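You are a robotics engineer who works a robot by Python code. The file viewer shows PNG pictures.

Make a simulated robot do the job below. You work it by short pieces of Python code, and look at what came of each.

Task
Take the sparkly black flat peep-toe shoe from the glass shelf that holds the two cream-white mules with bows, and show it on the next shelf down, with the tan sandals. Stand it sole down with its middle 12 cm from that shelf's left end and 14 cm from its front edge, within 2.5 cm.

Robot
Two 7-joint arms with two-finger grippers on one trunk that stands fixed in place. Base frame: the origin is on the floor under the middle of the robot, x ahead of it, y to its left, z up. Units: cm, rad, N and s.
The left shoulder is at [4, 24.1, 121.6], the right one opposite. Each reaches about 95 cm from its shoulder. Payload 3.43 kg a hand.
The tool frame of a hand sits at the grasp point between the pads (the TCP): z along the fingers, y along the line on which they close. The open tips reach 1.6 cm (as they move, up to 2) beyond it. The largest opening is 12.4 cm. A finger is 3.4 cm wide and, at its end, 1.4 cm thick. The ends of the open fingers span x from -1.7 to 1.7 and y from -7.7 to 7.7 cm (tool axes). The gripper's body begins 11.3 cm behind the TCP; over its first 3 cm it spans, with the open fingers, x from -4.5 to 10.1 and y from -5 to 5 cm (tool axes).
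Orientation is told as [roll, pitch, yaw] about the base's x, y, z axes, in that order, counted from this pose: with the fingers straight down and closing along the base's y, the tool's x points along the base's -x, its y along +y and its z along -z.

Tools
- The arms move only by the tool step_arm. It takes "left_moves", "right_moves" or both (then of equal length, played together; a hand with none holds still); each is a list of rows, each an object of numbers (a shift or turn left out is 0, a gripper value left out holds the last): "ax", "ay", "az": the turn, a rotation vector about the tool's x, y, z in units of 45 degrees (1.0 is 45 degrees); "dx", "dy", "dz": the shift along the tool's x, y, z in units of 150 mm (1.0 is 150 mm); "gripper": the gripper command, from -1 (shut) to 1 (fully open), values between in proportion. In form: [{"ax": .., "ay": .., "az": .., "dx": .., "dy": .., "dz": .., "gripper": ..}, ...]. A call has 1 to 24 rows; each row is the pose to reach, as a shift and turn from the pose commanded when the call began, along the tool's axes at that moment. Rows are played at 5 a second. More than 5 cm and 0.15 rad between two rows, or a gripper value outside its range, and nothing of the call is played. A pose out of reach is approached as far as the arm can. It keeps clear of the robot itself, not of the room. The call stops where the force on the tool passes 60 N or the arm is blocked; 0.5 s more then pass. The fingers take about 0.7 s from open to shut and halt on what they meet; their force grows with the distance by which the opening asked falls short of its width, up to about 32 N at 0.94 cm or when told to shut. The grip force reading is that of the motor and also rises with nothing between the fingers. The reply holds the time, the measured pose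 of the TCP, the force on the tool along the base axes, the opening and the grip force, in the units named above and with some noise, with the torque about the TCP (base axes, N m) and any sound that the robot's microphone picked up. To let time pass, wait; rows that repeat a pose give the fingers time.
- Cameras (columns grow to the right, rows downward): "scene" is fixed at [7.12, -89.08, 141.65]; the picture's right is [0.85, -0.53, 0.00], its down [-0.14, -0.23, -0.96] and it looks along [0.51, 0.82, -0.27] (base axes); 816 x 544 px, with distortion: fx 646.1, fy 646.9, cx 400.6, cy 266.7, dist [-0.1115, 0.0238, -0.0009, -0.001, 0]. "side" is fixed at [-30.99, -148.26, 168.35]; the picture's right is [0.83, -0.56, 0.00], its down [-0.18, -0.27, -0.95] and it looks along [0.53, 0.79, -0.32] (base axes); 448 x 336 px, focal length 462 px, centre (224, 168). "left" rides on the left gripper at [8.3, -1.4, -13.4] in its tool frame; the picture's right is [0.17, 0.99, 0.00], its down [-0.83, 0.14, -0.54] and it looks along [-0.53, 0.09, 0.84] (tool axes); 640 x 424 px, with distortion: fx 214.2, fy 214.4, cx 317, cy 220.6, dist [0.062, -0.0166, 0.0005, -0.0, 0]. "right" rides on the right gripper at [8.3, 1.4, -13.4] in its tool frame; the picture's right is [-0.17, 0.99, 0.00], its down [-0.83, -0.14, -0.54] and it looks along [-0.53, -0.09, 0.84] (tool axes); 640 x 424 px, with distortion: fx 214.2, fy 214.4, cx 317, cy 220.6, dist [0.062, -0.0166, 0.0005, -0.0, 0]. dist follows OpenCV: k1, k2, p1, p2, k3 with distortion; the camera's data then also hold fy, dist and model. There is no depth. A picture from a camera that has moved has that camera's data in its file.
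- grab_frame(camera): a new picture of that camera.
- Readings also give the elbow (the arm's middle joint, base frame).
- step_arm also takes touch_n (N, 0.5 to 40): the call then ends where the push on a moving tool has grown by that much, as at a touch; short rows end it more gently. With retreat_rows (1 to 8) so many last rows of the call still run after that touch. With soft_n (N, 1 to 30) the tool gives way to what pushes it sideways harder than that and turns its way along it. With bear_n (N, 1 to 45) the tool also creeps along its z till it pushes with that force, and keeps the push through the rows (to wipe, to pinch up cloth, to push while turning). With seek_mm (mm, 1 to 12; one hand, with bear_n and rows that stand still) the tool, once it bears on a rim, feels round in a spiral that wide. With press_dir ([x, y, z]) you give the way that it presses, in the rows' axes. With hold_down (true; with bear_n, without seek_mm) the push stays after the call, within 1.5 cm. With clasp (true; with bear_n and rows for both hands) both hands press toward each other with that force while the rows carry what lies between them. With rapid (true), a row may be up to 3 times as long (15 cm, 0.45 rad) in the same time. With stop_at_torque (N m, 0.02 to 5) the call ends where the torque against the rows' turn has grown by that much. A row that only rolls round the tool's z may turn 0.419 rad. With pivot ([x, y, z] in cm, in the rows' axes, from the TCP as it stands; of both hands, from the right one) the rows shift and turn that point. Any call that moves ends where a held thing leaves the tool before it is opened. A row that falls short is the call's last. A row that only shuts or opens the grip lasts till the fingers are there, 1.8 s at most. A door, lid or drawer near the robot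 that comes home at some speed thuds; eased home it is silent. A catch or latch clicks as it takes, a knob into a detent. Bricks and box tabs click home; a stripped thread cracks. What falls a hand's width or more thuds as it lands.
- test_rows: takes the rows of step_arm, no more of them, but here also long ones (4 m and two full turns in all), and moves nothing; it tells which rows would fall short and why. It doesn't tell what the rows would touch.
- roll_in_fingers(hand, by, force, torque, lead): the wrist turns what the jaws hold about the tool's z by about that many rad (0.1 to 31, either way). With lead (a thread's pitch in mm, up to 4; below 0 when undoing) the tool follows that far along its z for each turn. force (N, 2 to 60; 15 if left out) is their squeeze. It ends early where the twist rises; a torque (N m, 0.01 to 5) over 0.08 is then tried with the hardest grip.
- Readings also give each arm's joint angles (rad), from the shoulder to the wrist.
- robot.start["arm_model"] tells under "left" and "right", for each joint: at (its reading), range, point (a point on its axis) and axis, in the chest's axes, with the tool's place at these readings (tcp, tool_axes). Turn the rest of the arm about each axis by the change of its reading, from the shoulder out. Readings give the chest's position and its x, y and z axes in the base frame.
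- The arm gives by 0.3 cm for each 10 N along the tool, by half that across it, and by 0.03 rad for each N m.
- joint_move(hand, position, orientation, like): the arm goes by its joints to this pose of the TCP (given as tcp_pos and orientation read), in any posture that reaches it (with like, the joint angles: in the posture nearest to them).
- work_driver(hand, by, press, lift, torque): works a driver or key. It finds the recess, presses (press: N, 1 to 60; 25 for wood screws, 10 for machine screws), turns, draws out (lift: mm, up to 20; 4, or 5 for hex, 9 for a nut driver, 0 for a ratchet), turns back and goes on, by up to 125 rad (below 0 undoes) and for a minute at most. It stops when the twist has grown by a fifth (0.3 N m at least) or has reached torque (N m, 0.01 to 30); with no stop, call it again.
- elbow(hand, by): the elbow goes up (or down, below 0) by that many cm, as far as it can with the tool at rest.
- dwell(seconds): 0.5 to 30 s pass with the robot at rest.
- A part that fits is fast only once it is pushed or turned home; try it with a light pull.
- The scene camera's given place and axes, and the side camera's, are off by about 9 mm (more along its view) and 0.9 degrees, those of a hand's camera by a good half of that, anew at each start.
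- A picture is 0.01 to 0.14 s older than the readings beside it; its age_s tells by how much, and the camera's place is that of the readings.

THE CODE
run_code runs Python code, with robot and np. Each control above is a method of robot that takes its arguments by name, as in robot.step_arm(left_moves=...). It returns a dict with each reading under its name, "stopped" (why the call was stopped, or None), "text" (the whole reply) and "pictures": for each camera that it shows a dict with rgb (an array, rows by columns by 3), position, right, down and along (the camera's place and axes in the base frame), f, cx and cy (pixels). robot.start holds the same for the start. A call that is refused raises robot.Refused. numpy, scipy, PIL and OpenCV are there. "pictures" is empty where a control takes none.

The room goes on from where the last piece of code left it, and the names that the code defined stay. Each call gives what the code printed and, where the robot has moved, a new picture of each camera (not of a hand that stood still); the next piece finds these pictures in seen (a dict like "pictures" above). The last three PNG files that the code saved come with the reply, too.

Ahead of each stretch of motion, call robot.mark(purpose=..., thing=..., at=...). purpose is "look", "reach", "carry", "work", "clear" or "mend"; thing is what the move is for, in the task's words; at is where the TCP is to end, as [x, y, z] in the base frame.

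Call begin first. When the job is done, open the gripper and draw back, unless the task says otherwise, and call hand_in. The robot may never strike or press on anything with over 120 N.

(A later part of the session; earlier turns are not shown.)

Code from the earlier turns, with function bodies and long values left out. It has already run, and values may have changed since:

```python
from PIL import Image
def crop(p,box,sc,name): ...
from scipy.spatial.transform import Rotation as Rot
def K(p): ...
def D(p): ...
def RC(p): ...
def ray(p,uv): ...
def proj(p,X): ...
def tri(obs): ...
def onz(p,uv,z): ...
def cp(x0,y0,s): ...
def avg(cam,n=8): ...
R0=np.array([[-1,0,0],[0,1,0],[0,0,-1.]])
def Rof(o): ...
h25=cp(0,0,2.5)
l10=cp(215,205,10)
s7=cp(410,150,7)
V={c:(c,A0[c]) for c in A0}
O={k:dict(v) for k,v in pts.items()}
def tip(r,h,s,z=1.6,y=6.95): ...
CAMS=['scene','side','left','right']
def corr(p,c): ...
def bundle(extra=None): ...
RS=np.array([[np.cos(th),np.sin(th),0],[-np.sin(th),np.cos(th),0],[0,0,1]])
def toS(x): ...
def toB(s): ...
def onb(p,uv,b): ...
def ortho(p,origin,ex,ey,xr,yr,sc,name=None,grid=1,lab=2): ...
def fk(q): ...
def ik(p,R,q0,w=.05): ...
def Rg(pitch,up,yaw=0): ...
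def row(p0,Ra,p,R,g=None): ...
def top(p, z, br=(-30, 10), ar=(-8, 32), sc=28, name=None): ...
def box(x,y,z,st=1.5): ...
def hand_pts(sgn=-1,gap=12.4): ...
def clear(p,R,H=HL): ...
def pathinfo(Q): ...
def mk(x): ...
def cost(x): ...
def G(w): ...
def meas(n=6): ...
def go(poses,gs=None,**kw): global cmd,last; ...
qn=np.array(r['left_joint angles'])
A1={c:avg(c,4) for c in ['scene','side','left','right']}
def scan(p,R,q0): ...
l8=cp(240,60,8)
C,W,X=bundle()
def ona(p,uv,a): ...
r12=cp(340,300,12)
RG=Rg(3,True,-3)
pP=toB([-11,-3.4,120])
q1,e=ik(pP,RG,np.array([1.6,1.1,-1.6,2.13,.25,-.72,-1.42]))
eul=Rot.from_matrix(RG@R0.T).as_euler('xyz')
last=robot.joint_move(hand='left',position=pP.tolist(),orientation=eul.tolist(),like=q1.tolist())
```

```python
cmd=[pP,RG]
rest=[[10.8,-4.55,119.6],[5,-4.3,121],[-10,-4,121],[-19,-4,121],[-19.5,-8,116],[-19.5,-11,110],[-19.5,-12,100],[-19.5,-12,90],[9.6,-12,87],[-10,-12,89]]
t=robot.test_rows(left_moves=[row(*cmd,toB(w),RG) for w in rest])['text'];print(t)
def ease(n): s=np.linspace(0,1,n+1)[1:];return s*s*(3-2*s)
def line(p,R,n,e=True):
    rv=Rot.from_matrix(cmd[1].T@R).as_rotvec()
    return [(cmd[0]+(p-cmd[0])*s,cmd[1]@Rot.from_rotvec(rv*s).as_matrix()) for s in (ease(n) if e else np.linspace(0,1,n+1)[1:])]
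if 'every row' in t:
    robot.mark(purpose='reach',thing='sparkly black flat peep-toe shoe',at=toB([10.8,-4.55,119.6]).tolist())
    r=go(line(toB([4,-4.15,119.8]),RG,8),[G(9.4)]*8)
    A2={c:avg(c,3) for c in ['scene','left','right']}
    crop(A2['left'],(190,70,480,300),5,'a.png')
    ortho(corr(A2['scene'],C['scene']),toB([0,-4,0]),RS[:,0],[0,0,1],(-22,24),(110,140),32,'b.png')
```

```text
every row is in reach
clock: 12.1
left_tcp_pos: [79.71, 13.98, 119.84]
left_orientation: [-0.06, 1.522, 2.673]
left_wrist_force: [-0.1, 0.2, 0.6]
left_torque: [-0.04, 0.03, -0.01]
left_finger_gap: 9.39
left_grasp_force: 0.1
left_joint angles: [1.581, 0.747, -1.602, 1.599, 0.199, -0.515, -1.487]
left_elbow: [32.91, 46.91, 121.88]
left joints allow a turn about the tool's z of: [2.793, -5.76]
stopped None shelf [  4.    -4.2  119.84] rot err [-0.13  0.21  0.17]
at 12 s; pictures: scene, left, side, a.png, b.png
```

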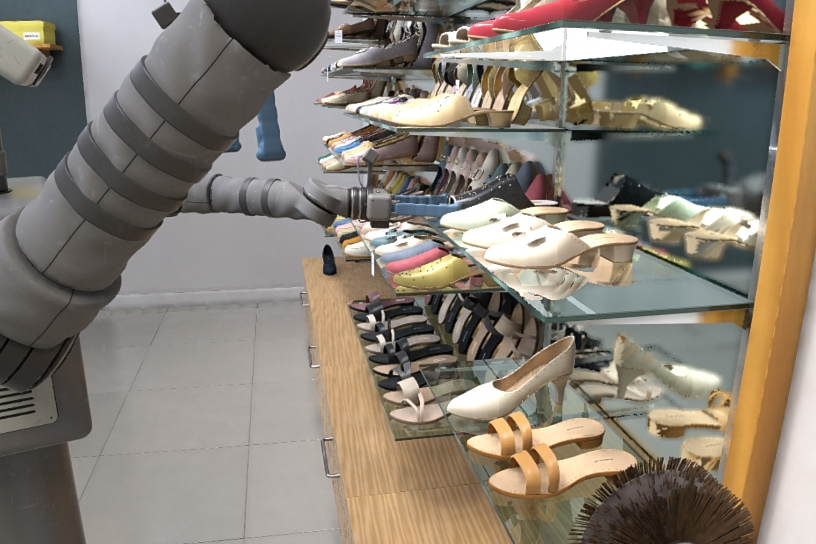

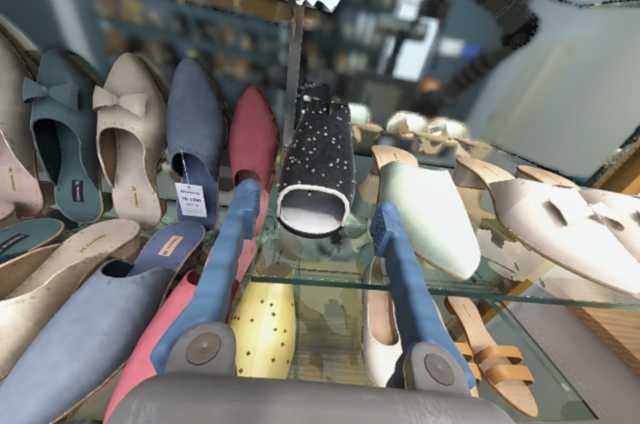

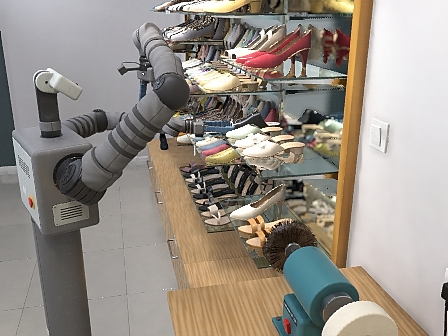

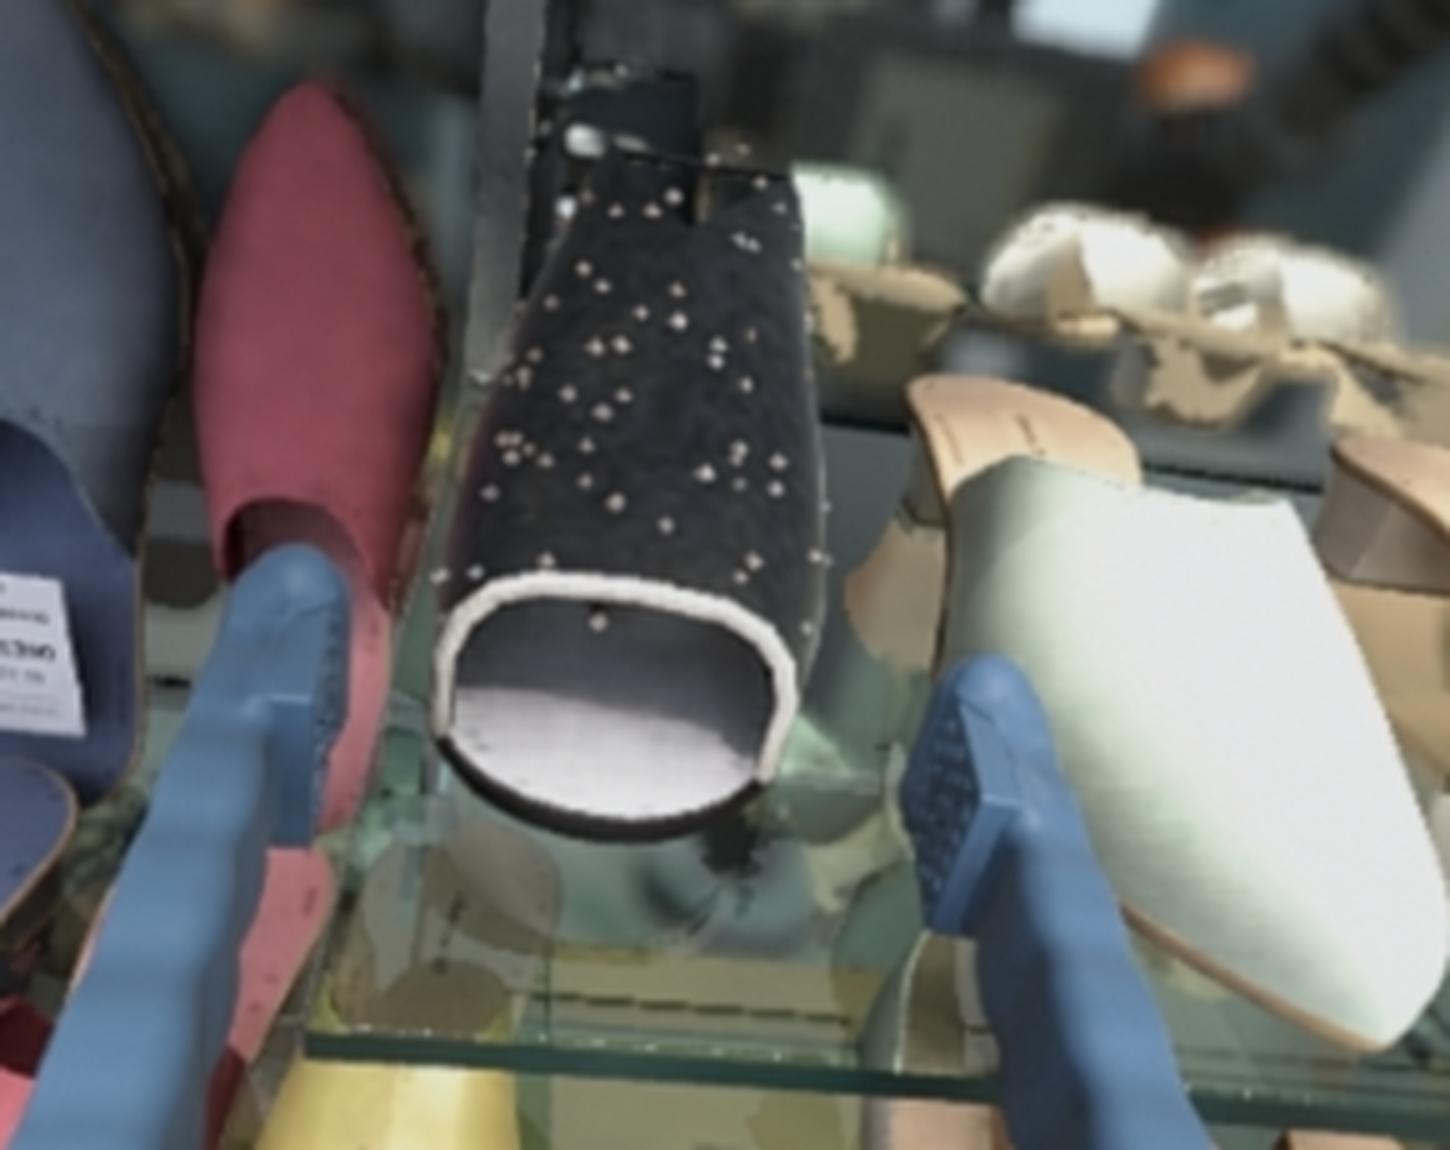

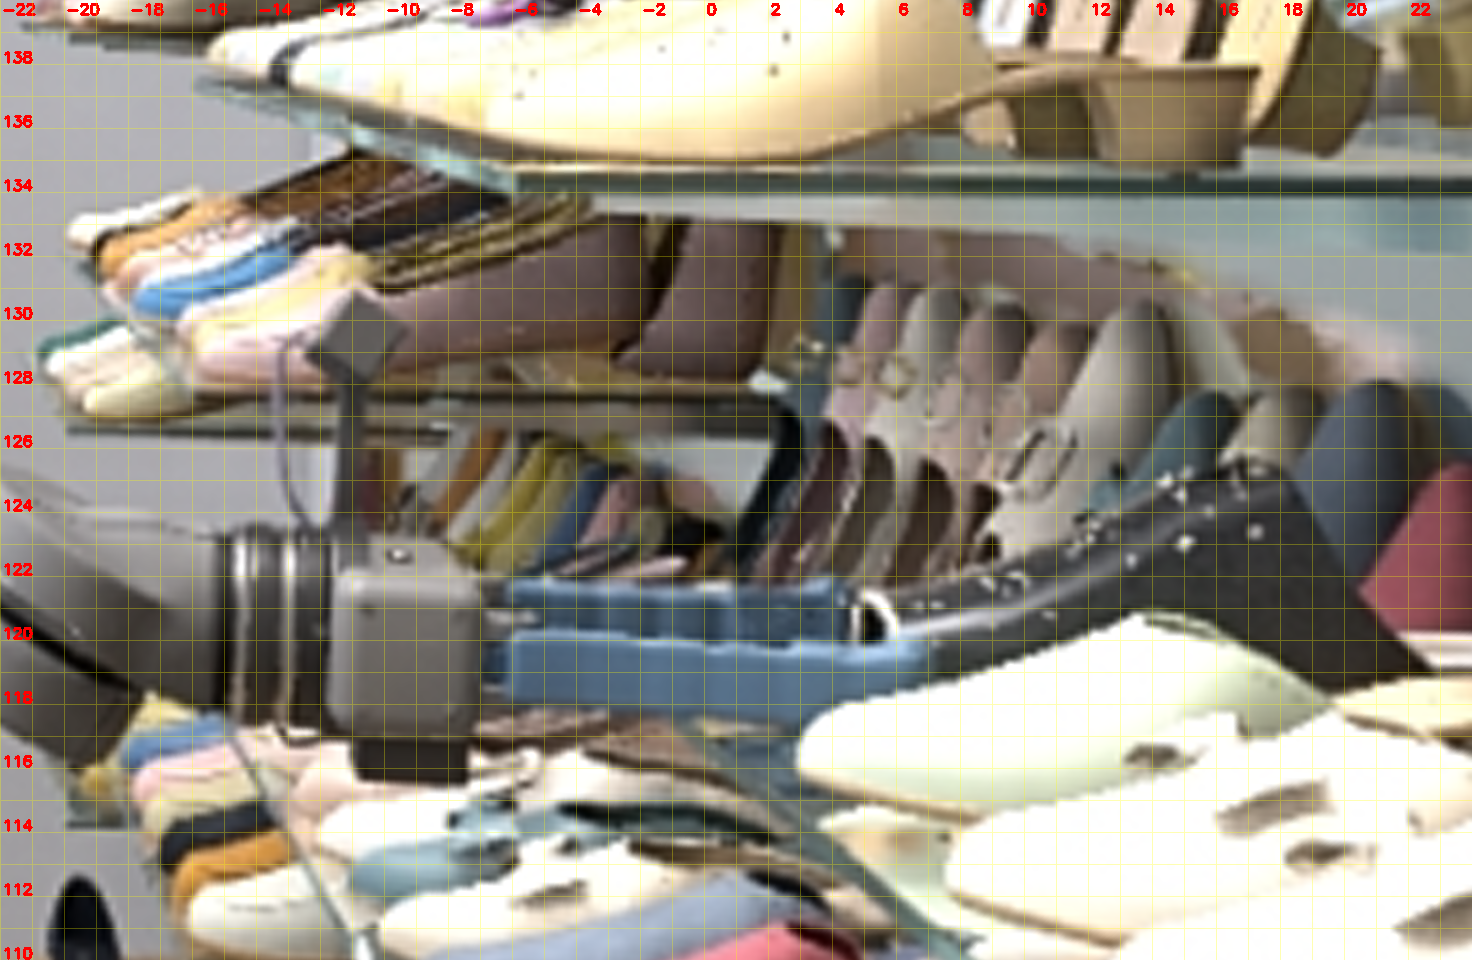

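```python
l5=cp(190,70,5);V['left2']=('left',A2['left'])
O['M_fl']['left2']=l5(305,1030);O['peepR']['left2']=l5(763,781);O['peepL']['left2']=l5(443,738);O['green_toe']['left2']=l5(1385,1040)
O['sand1_logo']['left2']=(461,311)
O['sand1_logo'].pop('left2')
for i,(u,v) in enumerate([((502,746),(599,622)),((566,667),(667,524)),((517,651),(616,502)),((606,624),(706,473)),((676,638),(777,489)),((651,538),(746,384)),((581,482),(679,321)),((506,570),(602,412)),((711,770),(807,628)),((395,651),(490,492)),((452,468),(551,302)),((551,373),(652,211)),((667,340),(761,183))]):
    O['sp%d'%i]=dict(left1=l8(*u),left2=l5(*v))
import io,contextlib
with contextlib.redirect_stdout(io.StringIO()): C,W,X=bundle()
for c in CAMS: print(c,C[c][:3],np.degrees(C[c][3:]))
for k in ['S_fl','S_fr','M_fl','M_fr','Y_fr','peepR','peepL','green_toe']+['sp%d'%i for i in range(13)]: print(k,toS(X[k]),{v:np.round(proj(W[v],X[k])[0]-uv,1).tolist() for v,uv in O[k].items()})
print('wide',[ona(W['left2'],l5(*u),11) for u in[(447,560),(460,480),(826,560),(820,620)]])
print('green edge',[toS(onz(W['left2'],l5(*u),117.5)) for u in[(935,670),(943,600)]])
```

```text
scene [-0.19  0.2   0.24] [-0.51  0.49  0.45]
side [-0.26 -0.25  0.24] [0.56 0.03 0.16]
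left [ 0.05  0.3  -0.69] [ 0.23 -0.11  0.06]
right [-0.14 -0.18 -0.47] [-0.14 -0.03  0.71]
S_fl [-0.24 -0.27 84.22] {'scene': [0.2, 0.1], 'left': [-0.1, -0.2], 'side': [-0.5, -1.2]}
S_fr [ -0.04 -62.62  84.25] {'right': [-0.4, -0.2], 'left': [0.0, -0.1], 'side': [0.2, -0.3], 'left1': [-0.3, 0.2]}
M_fl [  0.03  -0.16 116.94] {'left1': [-0.2, 0.5], 'scene': [-0.6, 0.2], 'left': [-0.6, 0.8], 'left2': [0.1, -0.2]}
M_fr [  0.24 -62.46 117.01] {'scene': [0.1, 0.1], 'right': [-0.0, 0.3], 'side': [-1.1, -0.1]}
Y_fr [ -6.14  -4.78 102.27] {'scene': [-0.4, 0.1], 'left': [0.1, 0.8], 'side': [0.4, 0.8], 'left1': [0.1, -0.0]}
peepR [  5.01  -6.89 118.16] {'left1': [-0.4, 0.1], 'left': [0.2, -0.5], 'left2': [0.3, -0.3]}
peepL [  5.27  -1.35 118.14] {'left1': [0.3, 0.4], 'left': [0.2, 0.5], 'left2': [-0.1, -0.1]}
green_toe [ -0.03 -15.   118.5 ] {'scene': [-0.2, 0.6], 'right': [-0.2, -0.7], 'left': [-0.4, 0.4], 'side': [-0.2, 1.3], 'left1': [-1.6, -1.1], 'left2': [0.4, 0.1]}
sp0 [  4.4   -3.55 121.16] {'left1': [0.1, -0.0], 'left2': [-0.1, 0.0]}
sp1 [  6.64  -4.6  121.87] {'left1': [0.2, -0.1], 'left2': [-0.1, 0.0]}
sp2 [  7.24  -3.78 121.87] {'left1': [0.2, -0.1], 'left2': [-0.1, 0.0]}
sp3 [  8.1   -5.32 122.26] {'left1': [0.1, -0.1], 'left2': [-0.1, 0.0]}
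sp4 [  7.98  -6.57 122.2 ] {'left1': [0.2, -0.1], 'left2': [-0.1, 0.1]}
sp5 [ 10.24  -6.1  123.23] {'left1': [-0.2, 0.2], 'left2': [0.1, -0.1]}
sp6 [ 11.57  -4.83 123.79] {'left1': [0.0, -0.0], 'left2': [-0.0, 0.0]}
sp7 [  9.27  -3.49 122.65] {'left1': [-0.1, 0.0], 'left2': [0.1, -0.0]}
sp8 [  6.34  -7.28 120.48] {'left1': [0.0, -0.0], 'left2': [-0.0, 0.0]}
sp9 [  8.05  -1.69 121.4 ] {'left1': [0.3, 0.0], 'left2': [-0.2, -0.0]}
sp10 [ 11.74  -2.43 123.71] {'left1': [-0.1, 0.0], 'left2': [0.1, -0.0]}
sp11 [ 13.62  -4.19 125.19] {'left1': [0.0, -0.0], 'left2': [-0.0, 0.0]}
sp12 [ 15.38  -6.48 125.77] {'left1': [-0.0, 0.0], 'left2': [0.0, -0.0]}
wide [array([ 11.  ,  -0.86, 118.56]), array([ 11.  ,  -1.02, 120.33]), array([ 11.  ,  -8.75, 119.69]), array([ 11.  ,  -9.  , 118.28])]
green edge [array([ 10.79, -11.86, 117.5 ]), array([ 14.45, -13.11, 117.5 ])]
at 12 s; pictures: none, as the robot has not moved
```

```python
pG=toB([10.7,-4.55,119.65])
r=go(line(pG,RG,6),touch_n=5)
if not r['stopped']:
    r=go([(pG,RG)]*3,[G(8.4),G(7.4),-1])
A3={c:avg(c,3) for c in ['scene','left']};rG=r
crop(A3['left'],(190,70,480,360),4.5,'a.png')
ortho(corr(A3['scene'],C['scene']),toB([0,-4,0]),RS[:,0],[0,0,1],(-16,30),(110,140),32,'b.png')
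```

```text
clock: 15.3
left_tcp_pos: [85.82, 11.3, 119.64]
left_orientation: [-0.063, 1.522, 2.672]
left_wrist_force: [0.0, 0.3, -0.1]
left_torque: [-0.02, -0.01, 0.0]
left_finger_gap: 9.39
left_grasp_force: 0.0
left_joint angles: [1.585, 0.562, -1.616, 1.3, 0.169, -0.38, -1.517]
left_elbow: [36.47, 41.04, 122.02]
left joints allow a turn about the tool's z of: [2.967, -5.585]
stopped None shelf [ 10.66  -4.59 119.64] rot err [-0.01  0.21  0.18]
clock: 16.9
left_tcp_pos: [85.83, 11.3, 119.65]
left_orientation: [-0.07, 1.523, 2.665]
left_wrist_force: [0.6, -0.3, 0.2]
left_mean force: [0.02, -0.05, 0.07]
left_torque: [-0.03, 0.03, -0.01]
left_finger_gap: 7.47
left_grasp_force: 30.7
left_joint angles: [1.585, 0.562, -1.616, 1.299, 0.171, -0.38, -1.517]
left_elbow: [36.47, 41.04, 122.02]
left joints allow a turn about the tool's z of: [2.967, -5.585]
stopped None shelf [ 10.67  -4.59 119.65] rot err [-0.01  0.27  0.19]
at 17 s; pictures: scene, left, side, a.png, b.png
```

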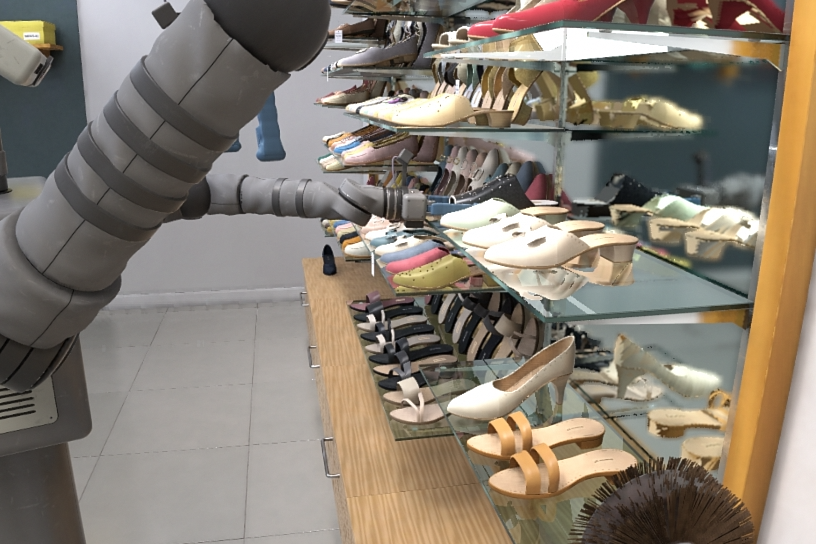

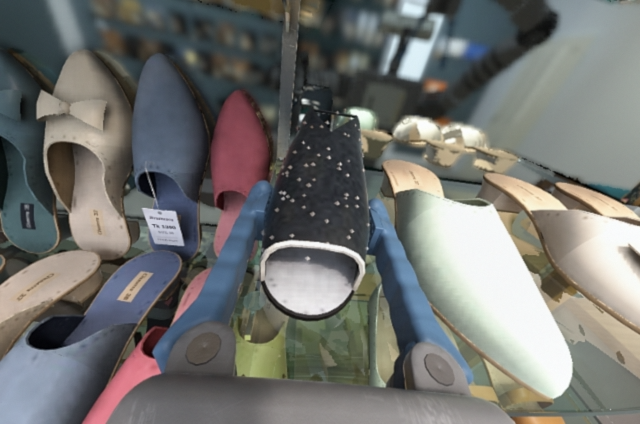

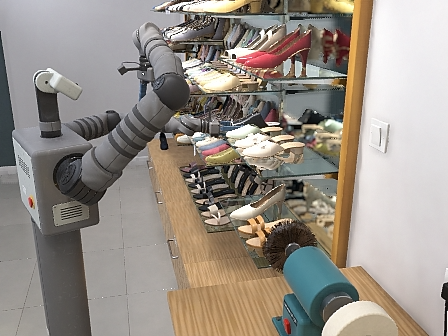

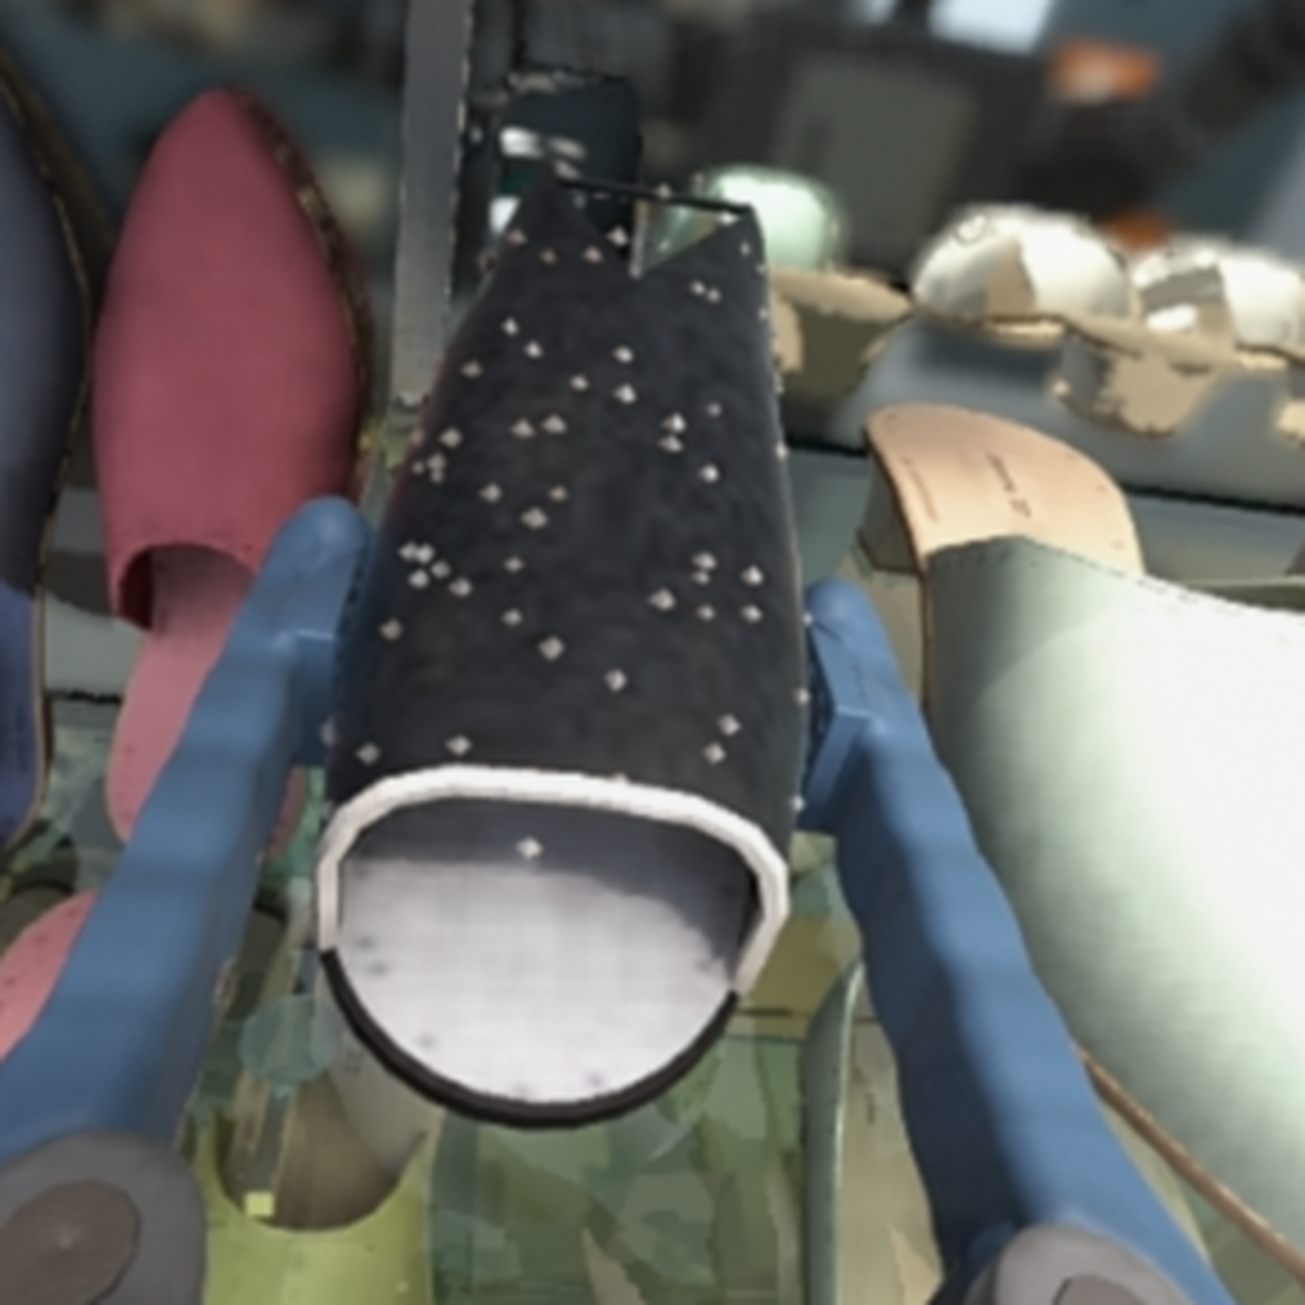

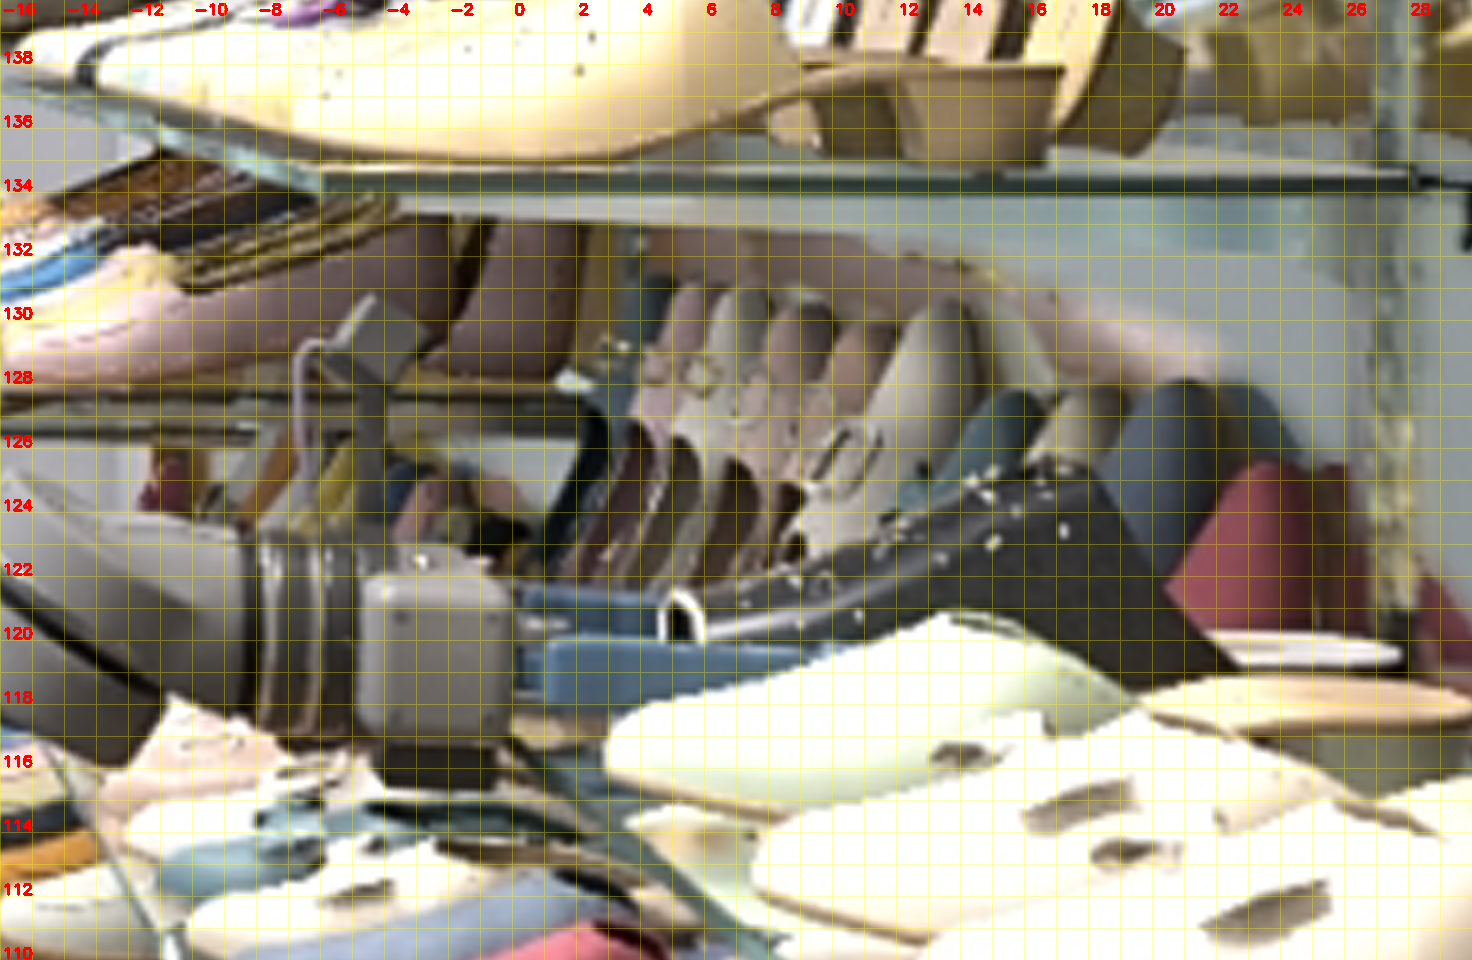

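```python
robot.mark(purpose='carry',thing='sparkly black flat peep-toe shoe',at=toB([9.5,-12.2,86.9]).tolist())
r=go([(toB(w),RG) for w in [[10.68,-4.55,120.05],[10.4,-4.55,120.6],[9.5,-4.5,121.0],[8,-4.45,121.15],[6,-4.4,121.25],[4.2,-4.35,121.35],[3,-4.3,121.4]]])
A4={c:avg(c,3) for c in ['scene','left']}
crop(A4['left'],(190,70,480,360),4.5,'a.png')
ortho(corr(A4['scene'],C['scene']),toB([0,-4.5,0]),RS[:,0],[0,0,1],(-16,30),(110,140),32,'b.png')
```

```text
clock: 18.8
left_tcp_pos: [78.69, 14.2, 121.48]
left_orientation: [-0.048, 1.518, 2.687]
left_wrist_force: [-0.3, 0.4, -1.5]
left_torque: [-0.01, 0.03, 0.02]
left_finger_gap: 7.47
left_grasp_force: 30.6
left_joint angles: [1.641, 0.768, -1.639, 1.641, 0.257, -0.539, -1.489]
left_elbow: [32.43, 47.22, 123.24]
left joints allow a turn about the tool's z of: [2.793, -5.934]
stopped None shelf [  2.97  -4.34 121.48] rot err [-0.01 -0.02  0.15]
at 19 s; pictures: scene, left, side, a.png, b.png
```

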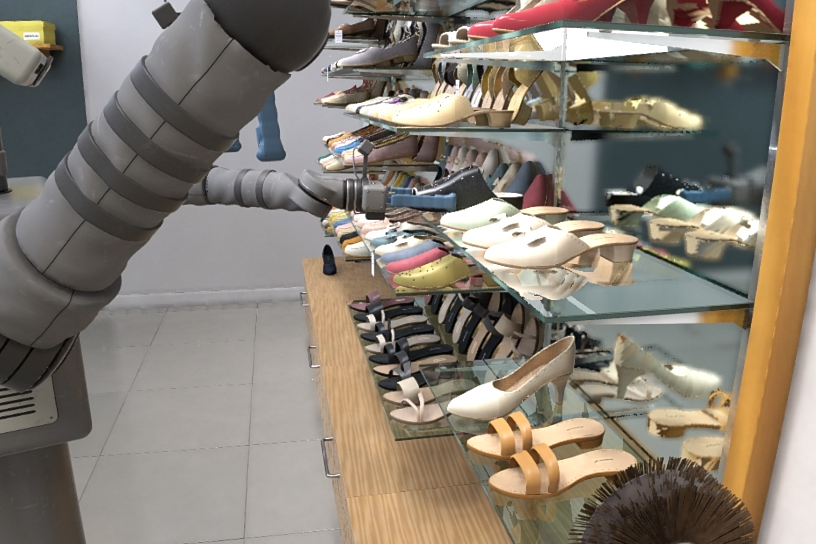

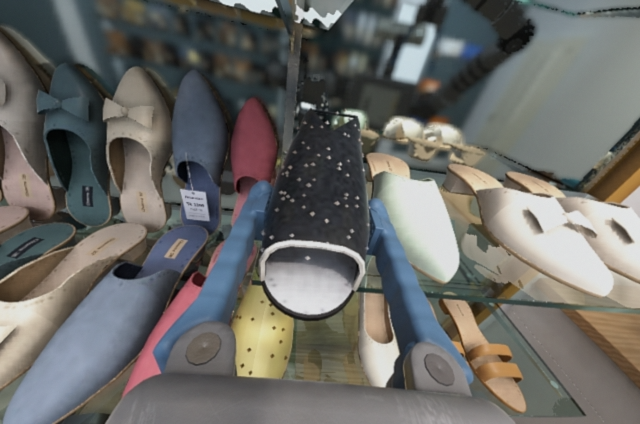

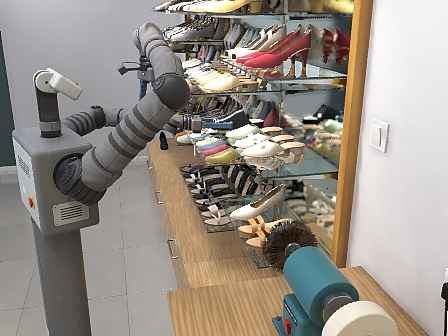

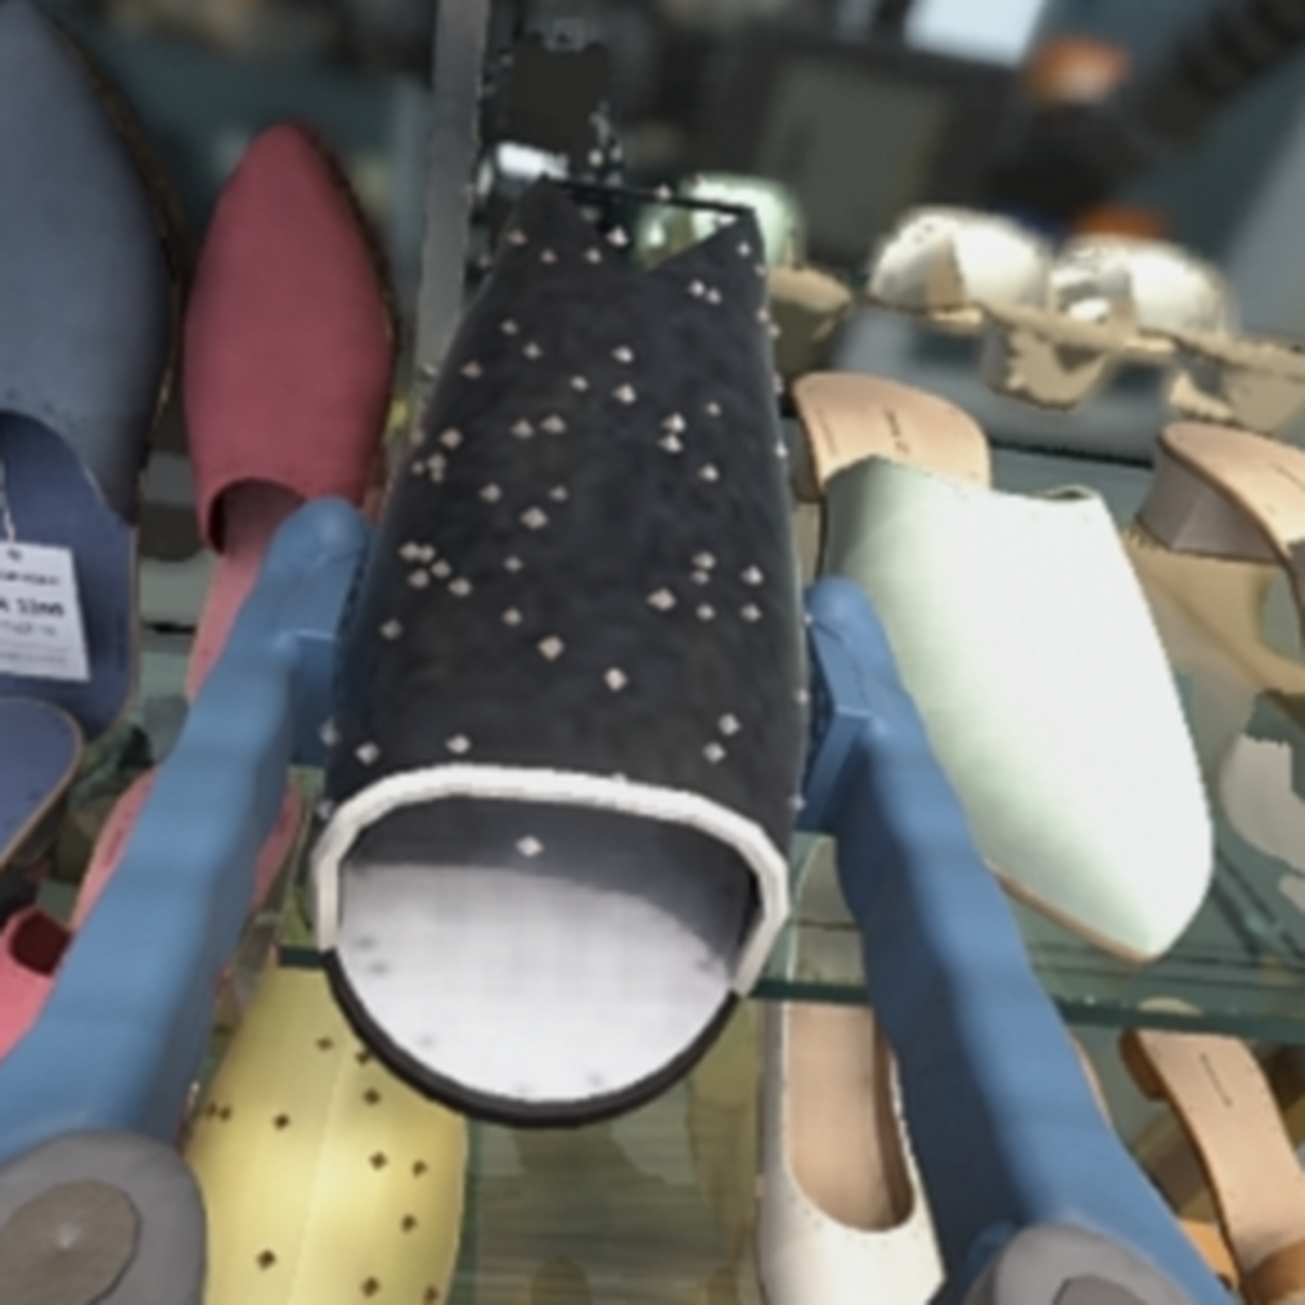

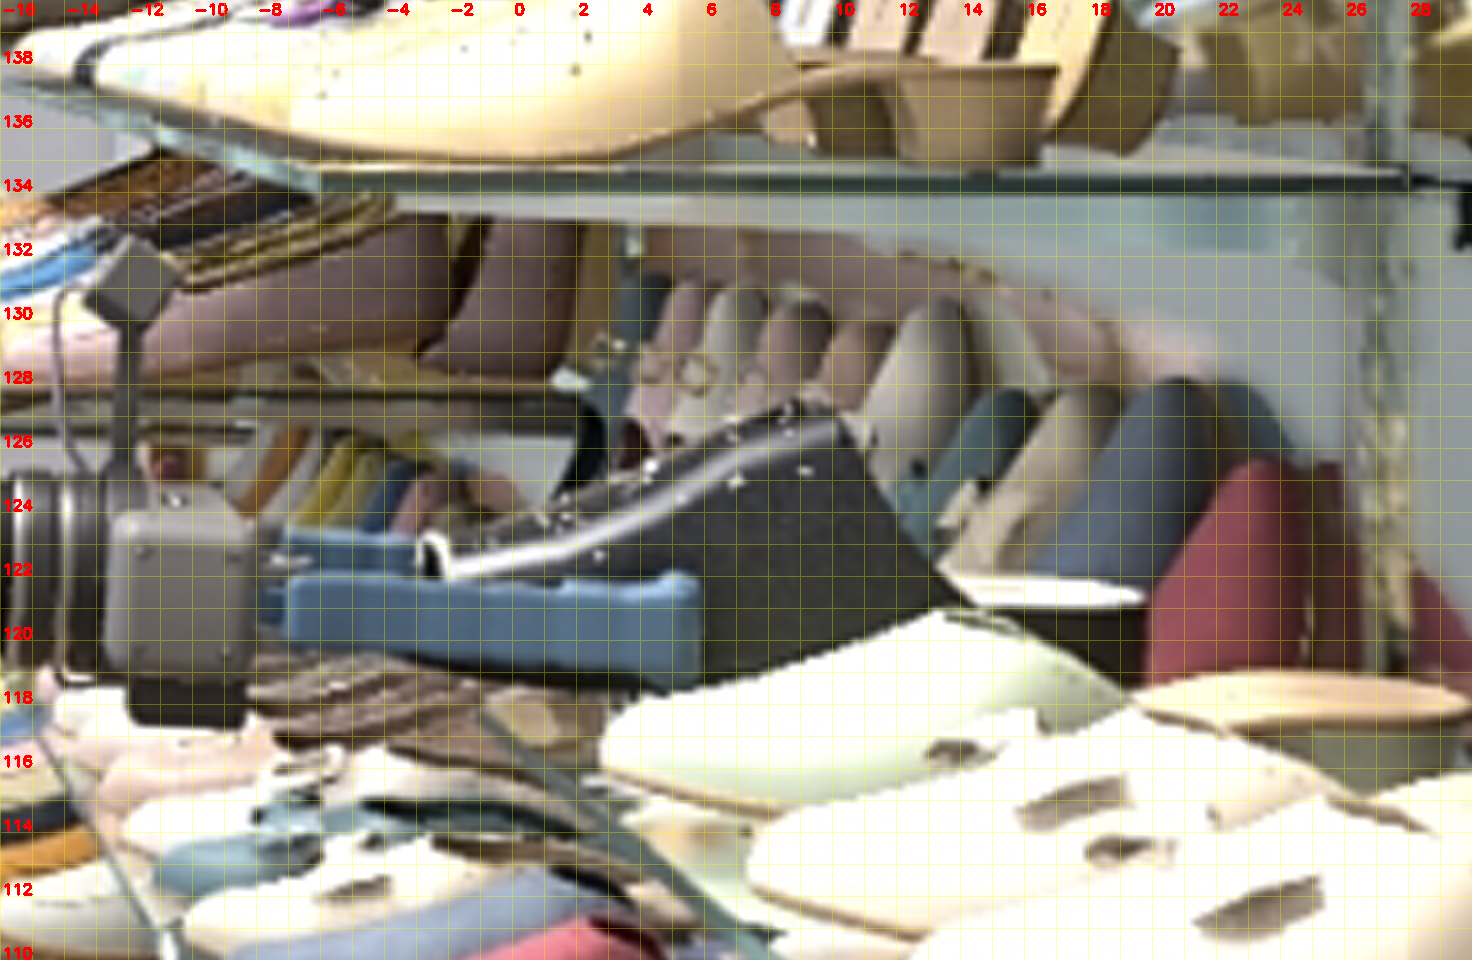

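```python
from scipy.interpolate import splprep,splev
# shoe point cloud in tool frame
sp=[]
for a in np.arange(2.9,27.4,1.0).tolist()+[27.4]:
    w=np.interp(a,[2.9,5,11,18,25,27.4],[1.5,3,4,3.6,3.2,1.8]);h=np.interp(a,[2.9,4.9,5,10,17.5,22,27.4],[118.6,118.6,121.6,123,126,120,120]);bc=-4.1-(a-5)*.06
    sp+=[[a,bc+y,z] for y in(-w,0,w) for z in np.linspace(116.95,h,5)]
SH=(toB(sp)-pG)@RG
RP=Rg(3,True,0.3)
WP=np.array([[3,-4.3,121.4],[-5,-4.4,121.8],[-12,-4.8,121.8],[-17.3,-6,121],[-19.6,-8.2,117.5],[-19.2,-10.8,111.5],[-17,-12.1,104],[-13.3,-12.3,96.5],[-7.5,-12.2,91.3],[0,-12.2,89.2],[6,-12.2,88.5],[9.5,-12.2,87.9]])
tck,u=splprep(WP.T,s=0,k=3);uu=np.linspace(0,1,400);PP=np.array(splev(uu,tck)).T;L=np.r_[0,np.cumsum(np.linalg.norm(np.diff(PP,axis=0),axis=1))]
v=np.r_[.3,.6,.85,np.ones(16),.9,.75,.55,.35,.15];sL=np.cumsum(v)/v.sum()*L[-1];print(L[-1],np.diff(sL).max())
carry=[(toB([np.interp(s,L,PP[:,k]) for k in range(3)]),Rg(3,True,np.interp(s,[25,55],[-3,.3]))) for s in sL]
q=np.array(r['left_joint angles'])
for p,R in carry:
    c=clear(p,R,np.vstack([SH,hand_pts(-1,7.5)]));q,e=ik(p,R,q);print(toS(p),{k:round(float(x),1) for k,x in c.items() if x<3.5},q)
print(robot.test_rows(left_moves=[row(*cmd,*f) for f in carry])['text'])
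```

```text
73.66957013295479 3.6024239673816574
[  1.92  -4.33 121.5 ] {'mule': 1.8, 'muleshoes': 0.7} [ 1.64  0.79 -1.64  1.68  0.26 -0.56 -1.48]
[ -0.23  -4.36 121.66] {'mule': 2.0, 'muleshoes': 0.7} [ 1.65  0.85 -1.64  1.77  0.27 -0.59 -1.47]
[ -3.29  -4.38 121.77] {'mule': 2.1, 'muleshoes': 1.9} [ 1.65  0.92 -1.63  1.88  0.29 -0.64 -1.46]
[ -6.89  -4.45 121.81] {'mule': 2.1, 'muleshoes': 2.0} [ 1.66  1.01 -1.63  2.    0.3  -0.68 -1.45]
[-10.49  -4.65 121.8 ] {'mule': 2.1, 'muleshoes': 1.8} [ 1.66  1.09 -1.63  2.12  0.31 -0.73 -1.44]
[-14.06  -5.08 121.78] {'mule': 2.1, 'muleshoes': 1.4} [ 1.66  1.17 -1.63  2.24  0.33 -0.77 -1.44]
[-17.39  -6.04 120.95] {'mule': 1.6, 'muleshoes': 1.8} [ 1.64  1.24 -1.63  2.35  0.31 -0.82 -1.4 ]
[-19.31  -7.67 118.44] {'mule': 2.9, 'muleshoes': 2.6} [ 1.57  1.25 -1.64  2.42  0.21 -0.89 -1.32]
[-19.8   -9.32 115.3 ] {'mule': 3.4, 'muleshoes': 3.4, 'yellow': 3.2} [ 1.48  1.21 -1.66  2.45  0.1  -0.99 -1.24]
[-19.31 -10.64 111.99] {'yellow': 3.1} [ 1.39  1.15 -1.68  2.44 -0.   -1.06 -1.18]
[-18.46 -11.51 108.6 ] {} [ 1.3   1.09 -1.7   2.39 -0.1  -1.1  -1.12]
[-17.41 -12.   105.19] {} [ 1.23  1.04 -1.71  2.32 -0.19 -1.13 -1.07]
[-16.17 -12.23 101.82] {} [ 1.17  0.98 -1.73  2.24 -0.28 -1.13 -1.02]
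[-14.61 -12.3   98.58] {} [ 1.12  0.92 -1.74  2.14 -0.36 -1.12 -0.96]
[-12.61 -12.29  95.59] {} [ 1.09  0.86 -1.74  2.02 -0.42 -1.1  -0.91]
[-10.08 -12.24  93.03] {} [ 1.07  0.78 -1.74  1.89 -0.47 -1.07 -0.87]
[ -7.06 -12.2   91.08] {} [ 1.06  0.71 -1.74  1.76 -0.51 -1.03 -0.82]
[ -3.67 -12.19  89.88] {'sand': 3.1, 'pump': 2.6} [ 1.07  0.63 -1.74  1.61 -0.54 -0.97 -0.78]
[ -0.13 -12.2   89.22] {'sand': 2.5, 'pump': 1.8} [ 1.08  0.55 -1.74  1.47 -0.57 -0.91 -0.74]
[  3.09 -12.2   88.84] {'sand': 2.1, 'pump': 1.8} [ 1.1   0.47 -1.74  1.32 -0.61 -0.84 -0.7 ]
[  5.77 -12.2   88.53] {'sand': 1.8, 'pump': 1.8} [ 1.11  0.4  -1.74  1.19 -0.66 -0.78 -0.65]
[  7.73 -12.2   88.24] {'sand': 1.5, 'pump': 1.8} [ 1.12  0.34 -1.75  1.08 -0.71 -0.74 -0.6 ]
[  8.97 -12.2   88.01] {'sand': 1.3, 'pump': 1.8} [ 1.12  0.29 -1.75  1.   -0.75 -0.71 -0.55]
[  9.5 -12.2  87.9] {'sand': 1.2, 'pump': 1.8} [ 1.12  0.28 -1.75  0.96 -0.77 -0.69 -0.53]
every row is in reach
at 19 s; pictures: scene, side
```

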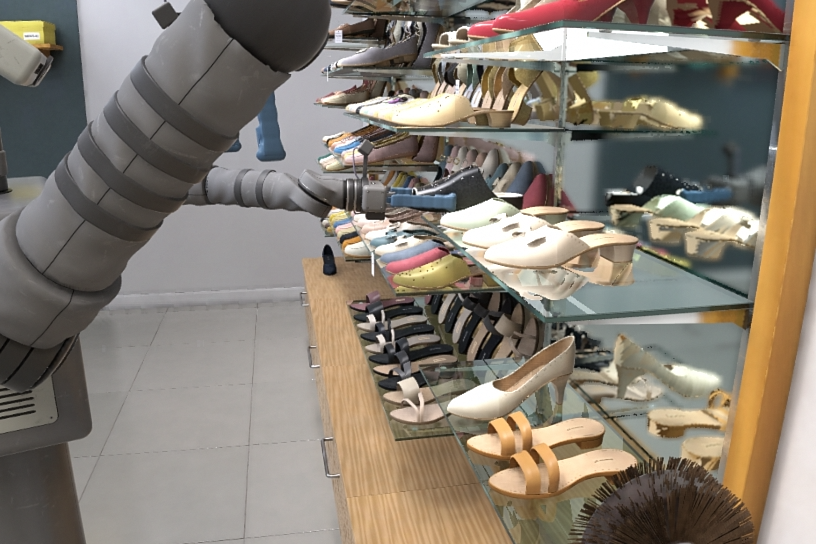

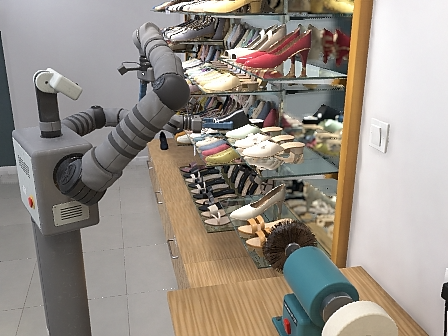

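```python
WP[3]=[-17.3,-5.8,121.4];WP[4]=[-19.7,-8,117.8]
tck,u=splprep(WP.T,s=0,k=3);PP=np.array(splev(uu,tck)).T;L=np.r_[0,np.cumsum(np.linalg.norm(np.diff(PP,axis=0),axis=1))]
def at(s): return (toB([np.interp(s,L,PP[:,k]) for k in range(3)]),Rg(3,True,np.interp(s,[25,54],[-3,.3])))
s1=L[-1]-18
v=np.r_[.3,.6,.85,np.ones(18),.8,.5,.2];c1=[at(s) for s in np.cumsum(v)/v.sum()*s1]
r=go(c1)
A5={c:avg(c,3) for c in ['scene','left','right']}
crop(A5['left'],(0,0,640,424),2.4,'a.png')
ortho(corr(A5['scene'],C['scene']),toB([0,-12.2,0]),RS[:,0],[0,0,1],(-24,22),(78,108),32,'b.png')
```

```text
clock: 24.0
left_tcp_pos: [65.74, 10.7, 91.59]
left_orientation: [-0.057, 1.519, 2.732]
left_wrist_force: [-0.2, 0.4, -2.4]
left_torque: [0.04, 0.07, -0.02]
left_finger_gap: 7.47
left_grasp_force: 30.9
left_joint angles: [1.045, 0.737, -1.721, 1.799, -0.506, -1.028, -0.852]
left_elbow: [29.02, 46.4, 106.73]
left joints allow a turn about the tool's z of: [2.793, -6.283]
stopped None shelf [ -7.97 -12.12  91.59] rot err [-0.22  0.04  0.18]
at 24 s; pictures: scene, left, side, a.png, b.png
```

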